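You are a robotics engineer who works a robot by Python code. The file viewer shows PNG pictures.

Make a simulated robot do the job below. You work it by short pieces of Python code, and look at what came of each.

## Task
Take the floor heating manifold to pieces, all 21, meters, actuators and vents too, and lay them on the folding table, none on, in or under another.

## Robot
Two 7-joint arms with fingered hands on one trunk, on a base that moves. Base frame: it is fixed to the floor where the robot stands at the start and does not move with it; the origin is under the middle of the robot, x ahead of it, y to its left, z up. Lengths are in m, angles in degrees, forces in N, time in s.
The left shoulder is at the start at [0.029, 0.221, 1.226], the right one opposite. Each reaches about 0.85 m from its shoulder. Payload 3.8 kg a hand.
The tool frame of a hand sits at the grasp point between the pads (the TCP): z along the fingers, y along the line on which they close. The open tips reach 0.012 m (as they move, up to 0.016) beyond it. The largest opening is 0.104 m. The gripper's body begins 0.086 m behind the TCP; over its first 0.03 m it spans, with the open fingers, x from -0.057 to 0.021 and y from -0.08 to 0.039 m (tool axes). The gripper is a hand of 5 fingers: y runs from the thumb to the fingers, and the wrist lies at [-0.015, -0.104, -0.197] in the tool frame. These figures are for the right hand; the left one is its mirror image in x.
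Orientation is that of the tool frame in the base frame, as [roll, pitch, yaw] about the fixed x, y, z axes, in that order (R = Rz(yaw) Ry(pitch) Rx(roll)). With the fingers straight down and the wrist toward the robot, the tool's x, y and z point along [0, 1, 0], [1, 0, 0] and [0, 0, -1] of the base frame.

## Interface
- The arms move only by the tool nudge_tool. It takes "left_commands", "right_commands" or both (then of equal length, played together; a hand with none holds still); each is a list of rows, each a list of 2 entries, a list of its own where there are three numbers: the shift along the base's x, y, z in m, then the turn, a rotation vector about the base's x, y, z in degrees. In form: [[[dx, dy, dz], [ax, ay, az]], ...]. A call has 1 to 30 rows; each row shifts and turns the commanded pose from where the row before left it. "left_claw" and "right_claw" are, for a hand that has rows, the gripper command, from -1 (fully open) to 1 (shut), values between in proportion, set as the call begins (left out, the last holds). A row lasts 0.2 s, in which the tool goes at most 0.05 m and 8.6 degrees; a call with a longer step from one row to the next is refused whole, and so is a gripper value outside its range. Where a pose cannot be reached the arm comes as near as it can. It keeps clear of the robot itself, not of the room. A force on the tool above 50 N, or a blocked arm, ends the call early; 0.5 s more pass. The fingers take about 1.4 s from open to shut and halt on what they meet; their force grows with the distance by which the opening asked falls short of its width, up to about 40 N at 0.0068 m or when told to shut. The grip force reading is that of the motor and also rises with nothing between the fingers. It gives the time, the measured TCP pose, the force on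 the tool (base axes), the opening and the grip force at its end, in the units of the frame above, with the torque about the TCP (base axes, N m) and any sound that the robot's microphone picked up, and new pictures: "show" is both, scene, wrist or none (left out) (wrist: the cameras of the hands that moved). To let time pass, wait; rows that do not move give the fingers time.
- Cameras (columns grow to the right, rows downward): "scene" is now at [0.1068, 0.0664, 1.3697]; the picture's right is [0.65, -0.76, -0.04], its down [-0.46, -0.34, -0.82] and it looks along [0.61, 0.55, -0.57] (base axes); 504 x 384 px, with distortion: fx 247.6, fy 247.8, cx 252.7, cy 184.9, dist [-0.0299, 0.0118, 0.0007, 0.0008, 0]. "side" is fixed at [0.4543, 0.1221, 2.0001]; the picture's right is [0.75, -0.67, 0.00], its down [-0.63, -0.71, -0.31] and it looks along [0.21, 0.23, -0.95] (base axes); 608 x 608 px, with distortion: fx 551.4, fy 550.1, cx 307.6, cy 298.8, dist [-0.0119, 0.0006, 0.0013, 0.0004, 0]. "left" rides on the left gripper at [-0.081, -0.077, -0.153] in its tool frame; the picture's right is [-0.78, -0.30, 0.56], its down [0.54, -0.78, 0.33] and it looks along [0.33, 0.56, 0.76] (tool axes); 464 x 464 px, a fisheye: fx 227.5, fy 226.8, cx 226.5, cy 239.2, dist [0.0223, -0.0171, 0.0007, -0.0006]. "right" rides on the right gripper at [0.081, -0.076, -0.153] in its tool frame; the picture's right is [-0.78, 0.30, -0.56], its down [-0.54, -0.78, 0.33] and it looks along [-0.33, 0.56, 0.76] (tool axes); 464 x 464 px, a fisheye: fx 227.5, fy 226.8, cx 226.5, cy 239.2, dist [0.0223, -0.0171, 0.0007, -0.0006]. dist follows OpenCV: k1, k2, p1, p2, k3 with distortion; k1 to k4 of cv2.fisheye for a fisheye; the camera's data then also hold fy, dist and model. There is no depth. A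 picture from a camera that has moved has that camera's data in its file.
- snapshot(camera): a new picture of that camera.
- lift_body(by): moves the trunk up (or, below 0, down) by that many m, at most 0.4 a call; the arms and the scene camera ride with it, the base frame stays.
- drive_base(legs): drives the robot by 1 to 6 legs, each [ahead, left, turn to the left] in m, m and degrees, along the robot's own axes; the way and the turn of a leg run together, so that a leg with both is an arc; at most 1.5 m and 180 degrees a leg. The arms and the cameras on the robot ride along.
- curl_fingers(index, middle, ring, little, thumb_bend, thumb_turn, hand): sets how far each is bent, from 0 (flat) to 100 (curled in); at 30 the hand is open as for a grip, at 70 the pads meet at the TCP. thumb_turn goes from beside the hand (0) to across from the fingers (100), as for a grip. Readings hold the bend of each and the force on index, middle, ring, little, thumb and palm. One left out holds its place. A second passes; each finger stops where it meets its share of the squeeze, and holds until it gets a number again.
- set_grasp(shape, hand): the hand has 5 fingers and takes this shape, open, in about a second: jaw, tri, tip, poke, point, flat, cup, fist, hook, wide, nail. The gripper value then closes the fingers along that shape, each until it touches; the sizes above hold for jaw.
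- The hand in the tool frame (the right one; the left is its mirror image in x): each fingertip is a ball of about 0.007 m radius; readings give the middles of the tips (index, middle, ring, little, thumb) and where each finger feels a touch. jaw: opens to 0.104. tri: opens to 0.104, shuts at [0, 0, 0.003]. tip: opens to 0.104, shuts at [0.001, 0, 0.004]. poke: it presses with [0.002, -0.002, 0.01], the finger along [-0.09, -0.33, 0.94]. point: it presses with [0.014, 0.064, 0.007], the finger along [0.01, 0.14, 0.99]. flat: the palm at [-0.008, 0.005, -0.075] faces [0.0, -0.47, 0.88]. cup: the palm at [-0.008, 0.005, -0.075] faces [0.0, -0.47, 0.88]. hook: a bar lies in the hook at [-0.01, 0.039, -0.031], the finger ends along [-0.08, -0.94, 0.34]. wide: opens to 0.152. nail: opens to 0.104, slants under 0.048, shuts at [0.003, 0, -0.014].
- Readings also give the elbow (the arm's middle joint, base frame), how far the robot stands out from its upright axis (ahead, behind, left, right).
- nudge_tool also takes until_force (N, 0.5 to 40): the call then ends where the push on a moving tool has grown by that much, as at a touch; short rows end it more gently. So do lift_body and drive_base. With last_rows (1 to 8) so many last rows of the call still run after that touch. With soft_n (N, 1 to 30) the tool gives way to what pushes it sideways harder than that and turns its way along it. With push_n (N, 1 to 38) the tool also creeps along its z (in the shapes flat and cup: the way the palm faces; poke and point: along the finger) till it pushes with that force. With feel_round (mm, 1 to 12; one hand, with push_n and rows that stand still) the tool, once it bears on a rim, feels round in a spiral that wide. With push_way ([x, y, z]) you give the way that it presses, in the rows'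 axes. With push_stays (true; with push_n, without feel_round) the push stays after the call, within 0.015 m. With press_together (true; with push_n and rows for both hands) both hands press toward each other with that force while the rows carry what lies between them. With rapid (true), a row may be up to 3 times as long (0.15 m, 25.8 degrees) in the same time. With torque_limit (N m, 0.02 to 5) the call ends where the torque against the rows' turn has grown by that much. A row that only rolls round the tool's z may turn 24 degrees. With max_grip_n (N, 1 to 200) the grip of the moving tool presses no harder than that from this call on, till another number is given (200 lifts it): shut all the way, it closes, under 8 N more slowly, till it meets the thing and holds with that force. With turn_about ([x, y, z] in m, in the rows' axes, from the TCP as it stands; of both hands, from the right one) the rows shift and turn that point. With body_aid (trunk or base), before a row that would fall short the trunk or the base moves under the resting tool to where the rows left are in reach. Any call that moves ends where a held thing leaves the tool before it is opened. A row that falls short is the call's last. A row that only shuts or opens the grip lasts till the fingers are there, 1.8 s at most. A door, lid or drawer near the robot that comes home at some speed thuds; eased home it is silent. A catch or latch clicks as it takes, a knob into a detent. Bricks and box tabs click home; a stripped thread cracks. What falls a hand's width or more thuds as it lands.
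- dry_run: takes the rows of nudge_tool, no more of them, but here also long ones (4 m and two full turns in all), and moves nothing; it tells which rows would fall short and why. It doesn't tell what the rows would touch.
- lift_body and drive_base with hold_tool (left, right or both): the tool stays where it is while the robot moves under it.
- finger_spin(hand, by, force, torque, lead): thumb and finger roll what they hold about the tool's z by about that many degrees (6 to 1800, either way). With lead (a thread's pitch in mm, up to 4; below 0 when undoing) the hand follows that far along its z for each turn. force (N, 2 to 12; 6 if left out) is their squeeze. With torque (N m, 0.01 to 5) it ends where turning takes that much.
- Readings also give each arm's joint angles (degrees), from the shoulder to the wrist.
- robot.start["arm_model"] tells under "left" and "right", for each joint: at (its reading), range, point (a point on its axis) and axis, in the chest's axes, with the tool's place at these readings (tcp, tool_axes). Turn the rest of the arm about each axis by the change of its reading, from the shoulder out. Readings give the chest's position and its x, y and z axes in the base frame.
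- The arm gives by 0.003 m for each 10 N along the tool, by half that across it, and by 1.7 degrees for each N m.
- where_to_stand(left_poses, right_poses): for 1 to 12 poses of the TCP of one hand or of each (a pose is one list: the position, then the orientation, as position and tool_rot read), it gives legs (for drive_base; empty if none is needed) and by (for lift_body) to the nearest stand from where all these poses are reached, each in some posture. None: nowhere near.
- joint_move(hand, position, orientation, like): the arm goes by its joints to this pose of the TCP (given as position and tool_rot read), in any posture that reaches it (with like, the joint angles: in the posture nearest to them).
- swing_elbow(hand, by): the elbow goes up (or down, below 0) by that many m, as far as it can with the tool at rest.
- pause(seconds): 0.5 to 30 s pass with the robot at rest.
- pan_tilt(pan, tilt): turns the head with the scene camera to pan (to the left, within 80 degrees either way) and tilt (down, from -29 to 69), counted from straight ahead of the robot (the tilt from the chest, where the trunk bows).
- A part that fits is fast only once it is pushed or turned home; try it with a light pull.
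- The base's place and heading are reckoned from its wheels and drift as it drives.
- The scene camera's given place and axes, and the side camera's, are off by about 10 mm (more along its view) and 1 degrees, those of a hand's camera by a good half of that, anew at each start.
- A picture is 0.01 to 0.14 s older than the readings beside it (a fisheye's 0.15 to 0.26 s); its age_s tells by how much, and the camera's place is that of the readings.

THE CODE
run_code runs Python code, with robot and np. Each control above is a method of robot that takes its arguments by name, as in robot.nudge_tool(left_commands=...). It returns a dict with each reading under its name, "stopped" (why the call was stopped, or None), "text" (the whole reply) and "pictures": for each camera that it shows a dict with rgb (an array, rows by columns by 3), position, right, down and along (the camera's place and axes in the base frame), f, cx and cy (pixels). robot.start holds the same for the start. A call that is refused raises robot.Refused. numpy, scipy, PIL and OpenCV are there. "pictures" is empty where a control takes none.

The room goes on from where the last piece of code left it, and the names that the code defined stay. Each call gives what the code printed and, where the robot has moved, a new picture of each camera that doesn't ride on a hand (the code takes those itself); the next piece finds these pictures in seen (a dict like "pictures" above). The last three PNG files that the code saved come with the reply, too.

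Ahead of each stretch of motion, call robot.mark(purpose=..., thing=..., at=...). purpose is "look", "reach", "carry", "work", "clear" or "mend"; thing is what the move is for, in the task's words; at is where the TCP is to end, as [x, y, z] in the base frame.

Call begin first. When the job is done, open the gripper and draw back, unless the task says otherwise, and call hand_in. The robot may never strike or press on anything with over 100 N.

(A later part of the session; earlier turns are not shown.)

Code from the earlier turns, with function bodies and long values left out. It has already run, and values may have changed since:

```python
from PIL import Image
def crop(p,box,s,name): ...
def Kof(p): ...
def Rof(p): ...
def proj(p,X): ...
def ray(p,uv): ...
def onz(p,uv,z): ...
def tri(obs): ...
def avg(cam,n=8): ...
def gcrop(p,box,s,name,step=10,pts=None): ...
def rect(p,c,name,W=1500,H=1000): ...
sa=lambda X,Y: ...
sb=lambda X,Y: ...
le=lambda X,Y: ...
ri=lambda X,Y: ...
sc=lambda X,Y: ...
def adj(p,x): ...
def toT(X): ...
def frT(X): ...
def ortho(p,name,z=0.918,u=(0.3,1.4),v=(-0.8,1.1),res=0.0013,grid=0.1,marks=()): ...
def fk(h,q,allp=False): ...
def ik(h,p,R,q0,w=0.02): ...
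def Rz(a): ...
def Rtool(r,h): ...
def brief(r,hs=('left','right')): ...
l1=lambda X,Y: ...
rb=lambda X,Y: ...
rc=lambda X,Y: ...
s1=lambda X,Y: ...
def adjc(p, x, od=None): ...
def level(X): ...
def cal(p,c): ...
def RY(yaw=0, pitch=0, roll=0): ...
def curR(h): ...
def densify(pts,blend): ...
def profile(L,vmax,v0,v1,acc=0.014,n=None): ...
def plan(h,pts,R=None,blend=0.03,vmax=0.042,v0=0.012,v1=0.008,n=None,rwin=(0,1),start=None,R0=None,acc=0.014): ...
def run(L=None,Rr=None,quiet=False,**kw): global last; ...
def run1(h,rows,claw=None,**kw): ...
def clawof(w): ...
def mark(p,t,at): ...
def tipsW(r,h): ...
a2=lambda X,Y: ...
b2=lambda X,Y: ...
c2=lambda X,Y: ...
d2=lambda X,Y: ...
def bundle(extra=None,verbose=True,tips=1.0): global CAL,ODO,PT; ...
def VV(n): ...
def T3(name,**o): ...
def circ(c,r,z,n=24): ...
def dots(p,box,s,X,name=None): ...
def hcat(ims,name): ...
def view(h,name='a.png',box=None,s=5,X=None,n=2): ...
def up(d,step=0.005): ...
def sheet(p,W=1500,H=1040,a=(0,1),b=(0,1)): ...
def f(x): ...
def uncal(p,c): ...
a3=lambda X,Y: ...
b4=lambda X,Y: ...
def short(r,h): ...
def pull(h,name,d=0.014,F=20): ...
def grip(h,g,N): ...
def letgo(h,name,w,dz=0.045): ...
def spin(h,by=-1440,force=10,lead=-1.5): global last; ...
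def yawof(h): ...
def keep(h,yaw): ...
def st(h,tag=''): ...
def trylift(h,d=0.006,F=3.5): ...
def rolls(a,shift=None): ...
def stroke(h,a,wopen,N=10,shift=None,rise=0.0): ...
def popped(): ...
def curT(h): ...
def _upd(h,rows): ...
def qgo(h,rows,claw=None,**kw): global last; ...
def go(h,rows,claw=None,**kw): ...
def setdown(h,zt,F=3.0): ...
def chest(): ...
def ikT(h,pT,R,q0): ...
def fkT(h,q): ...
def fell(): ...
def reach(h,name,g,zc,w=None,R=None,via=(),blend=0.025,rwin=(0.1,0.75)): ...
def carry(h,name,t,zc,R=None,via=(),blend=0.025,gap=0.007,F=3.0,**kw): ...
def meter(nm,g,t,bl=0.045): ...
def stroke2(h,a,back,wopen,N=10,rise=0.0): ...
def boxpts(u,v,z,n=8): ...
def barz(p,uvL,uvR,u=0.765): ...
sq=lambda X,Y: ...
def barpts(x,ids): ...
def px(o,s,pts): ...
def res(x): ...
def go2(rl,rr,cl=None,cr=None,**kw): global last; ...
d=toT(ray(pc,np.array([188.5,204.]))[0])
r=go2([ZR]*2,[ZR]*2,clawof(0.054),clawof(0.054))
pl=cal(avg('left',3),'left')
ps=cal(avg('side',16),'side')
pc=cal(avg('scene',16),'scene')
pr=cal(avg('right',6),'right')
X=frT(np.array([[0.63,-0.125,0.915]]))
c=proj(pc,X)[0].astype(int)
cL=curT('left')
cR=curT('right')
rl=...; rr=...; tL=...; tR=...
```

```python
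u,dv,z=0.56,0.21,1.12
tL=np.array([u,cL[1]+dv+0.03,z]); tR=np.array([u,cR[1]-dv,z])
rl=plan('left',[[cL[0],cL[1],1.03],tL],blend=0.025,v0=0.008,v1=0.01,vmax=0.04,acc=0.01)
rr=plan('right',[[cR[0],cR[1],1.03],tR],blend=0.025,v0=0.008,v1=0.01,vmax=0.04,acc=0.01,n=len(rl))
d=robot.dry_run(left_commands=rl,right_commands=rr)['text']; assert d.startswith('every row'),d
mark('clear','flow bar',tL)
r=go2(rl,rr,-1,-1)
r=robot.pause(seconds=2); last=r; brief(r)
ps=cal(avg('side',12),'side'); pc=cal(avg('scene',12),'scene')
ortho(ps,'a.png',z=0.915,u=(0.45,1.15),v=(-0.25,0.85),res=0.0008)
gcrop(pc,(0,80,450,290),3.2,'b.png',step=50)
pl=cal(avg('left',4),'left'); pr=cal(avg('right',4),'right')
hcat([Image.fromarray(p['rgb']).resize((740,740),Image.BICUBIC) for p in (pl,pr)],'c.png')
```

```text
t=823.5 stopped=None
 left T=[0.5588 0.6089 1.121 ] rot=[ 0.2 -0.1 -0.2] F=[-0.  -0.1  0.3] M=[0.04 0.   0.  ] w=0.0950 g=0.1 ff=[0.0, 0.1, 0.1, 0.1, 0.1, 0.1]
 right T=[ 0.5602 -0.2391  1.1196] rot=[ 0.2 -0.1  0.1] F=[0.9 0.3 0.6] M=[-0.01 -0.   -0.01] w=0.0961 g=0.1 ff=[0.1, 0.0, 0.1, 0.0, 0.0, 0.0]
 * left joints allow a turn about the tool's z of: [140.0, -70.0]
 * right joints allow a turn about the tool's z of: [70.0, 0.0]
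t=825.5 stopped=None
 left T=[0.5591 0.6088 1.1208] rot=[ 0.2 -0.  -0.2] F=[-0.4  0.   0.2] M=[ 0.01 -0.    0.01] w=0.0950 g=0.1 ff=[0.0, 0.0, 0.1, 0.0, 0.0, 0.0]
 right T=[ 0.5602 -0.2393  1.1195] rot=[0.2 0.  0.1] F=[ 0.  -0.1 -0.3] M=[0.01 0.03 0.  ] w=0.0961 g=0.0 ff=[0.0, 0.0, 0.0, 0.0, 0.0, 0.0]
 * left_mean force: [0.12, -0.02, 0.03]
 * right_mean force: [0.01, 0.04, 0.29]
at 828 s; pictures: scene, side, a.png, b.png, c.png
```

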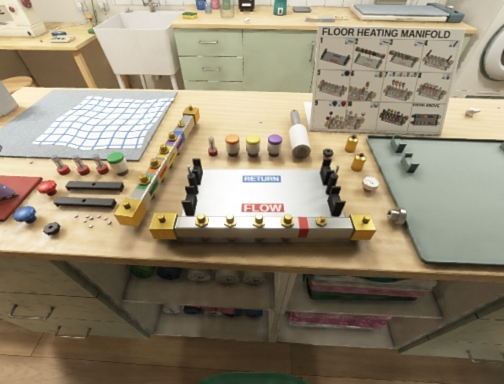

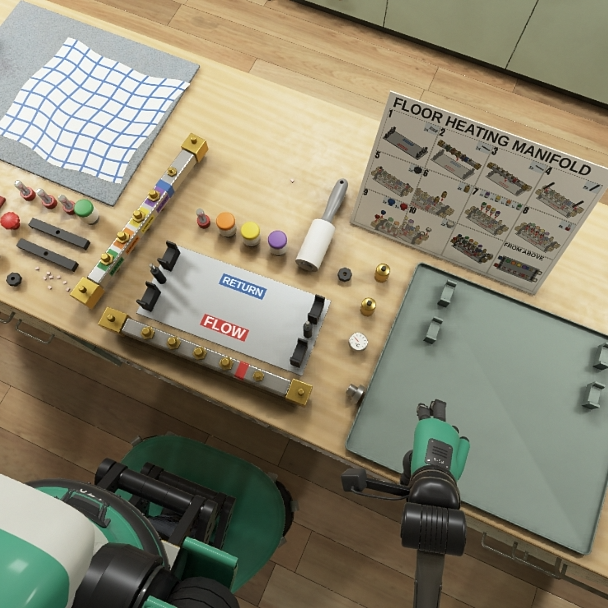

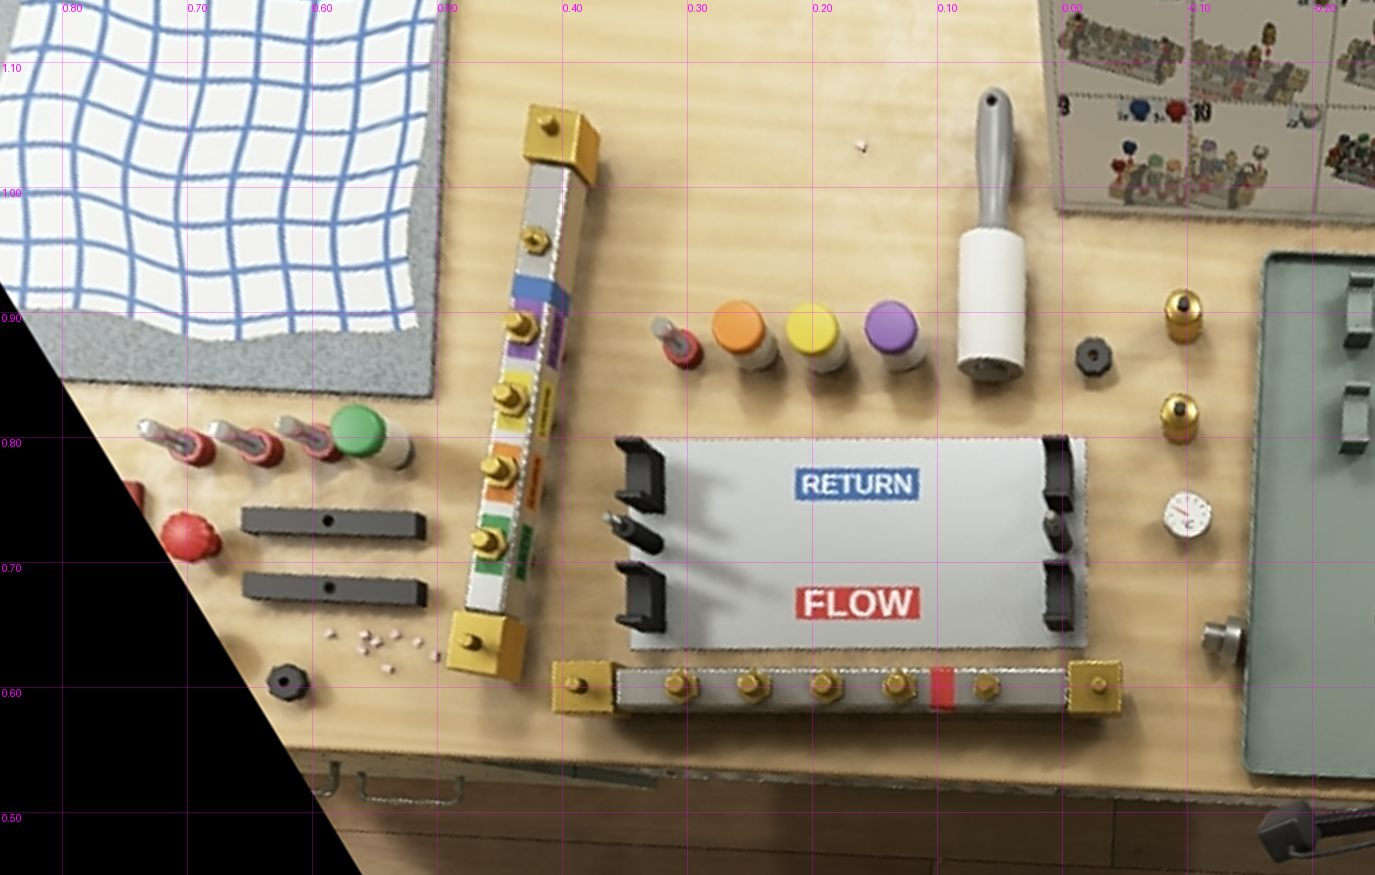

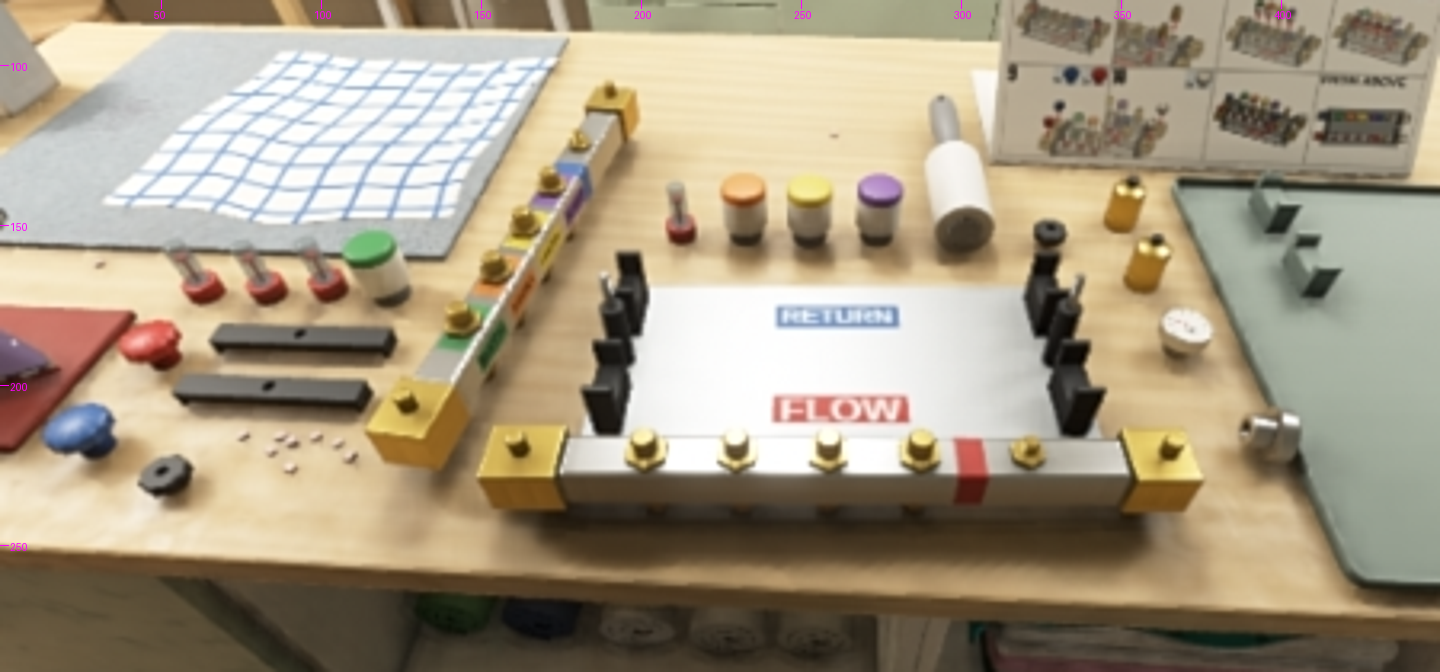

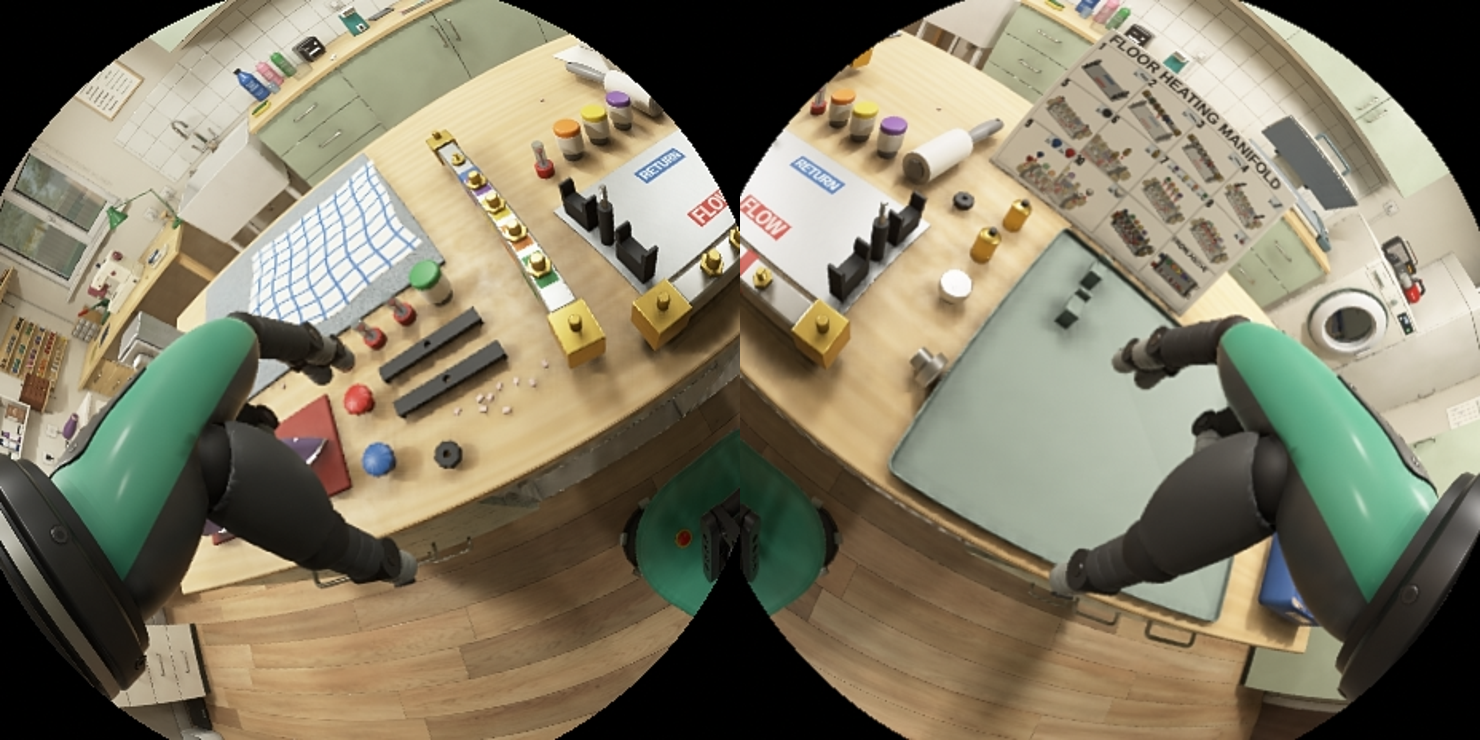

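```python
pr=cal(avg('right',10),'right')
X=frT(np.array([[0.635,-0.128,0.915]]))
c=proj(pr,X)[0].astype(int); gcrop(pr,(c[0]-35,c[1]-35,c[0]+35,c[1]+35),10,'a.png',step=10)
c=proj(pc,X)[0].astype(int); gcrop(pc,(c[0]-25,c[1]-25,c[0]+25,c[1]+25),14,'b.png',step=10)
hcat([Image.open('a.png'),Image.open('b.png')],'a.png')
p0=robot.start['pictures']['side']['rgb']
hcat([Image.fromarray(p0),Image.fromarray(ps['rgb'])],'b.png')
```

```text
at 830 s; pictures: a.png, b.png
```

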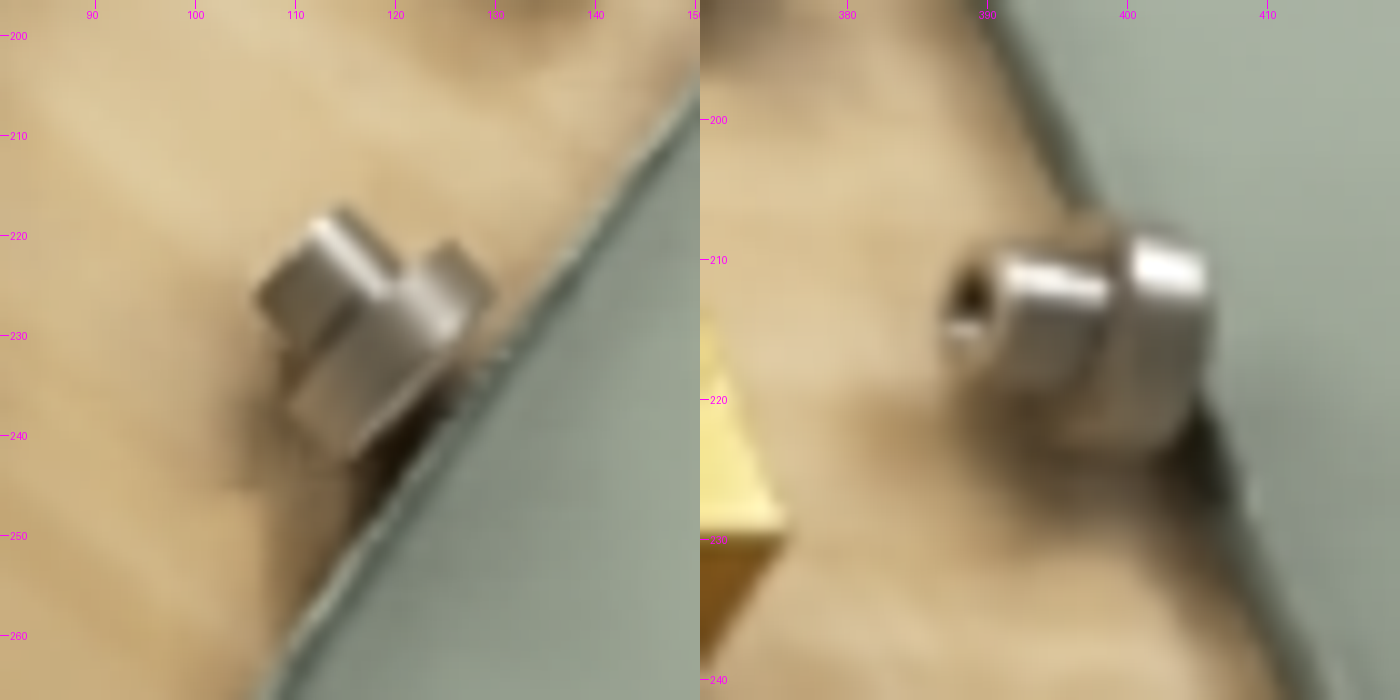

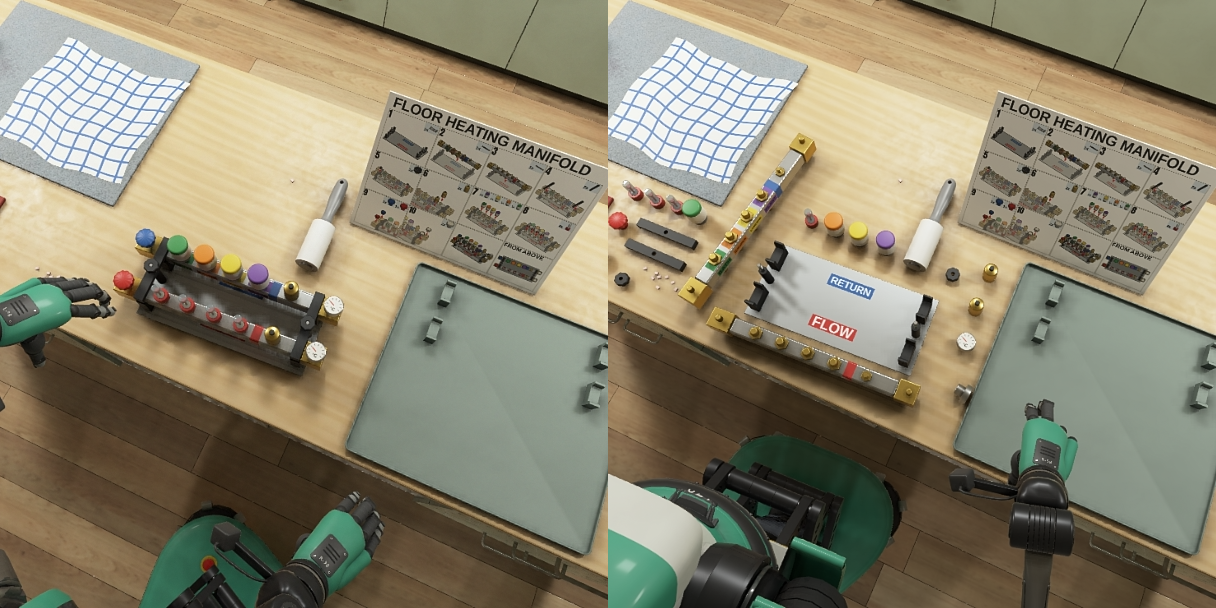

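Request:
hand_in()

```text
Handed in.
```

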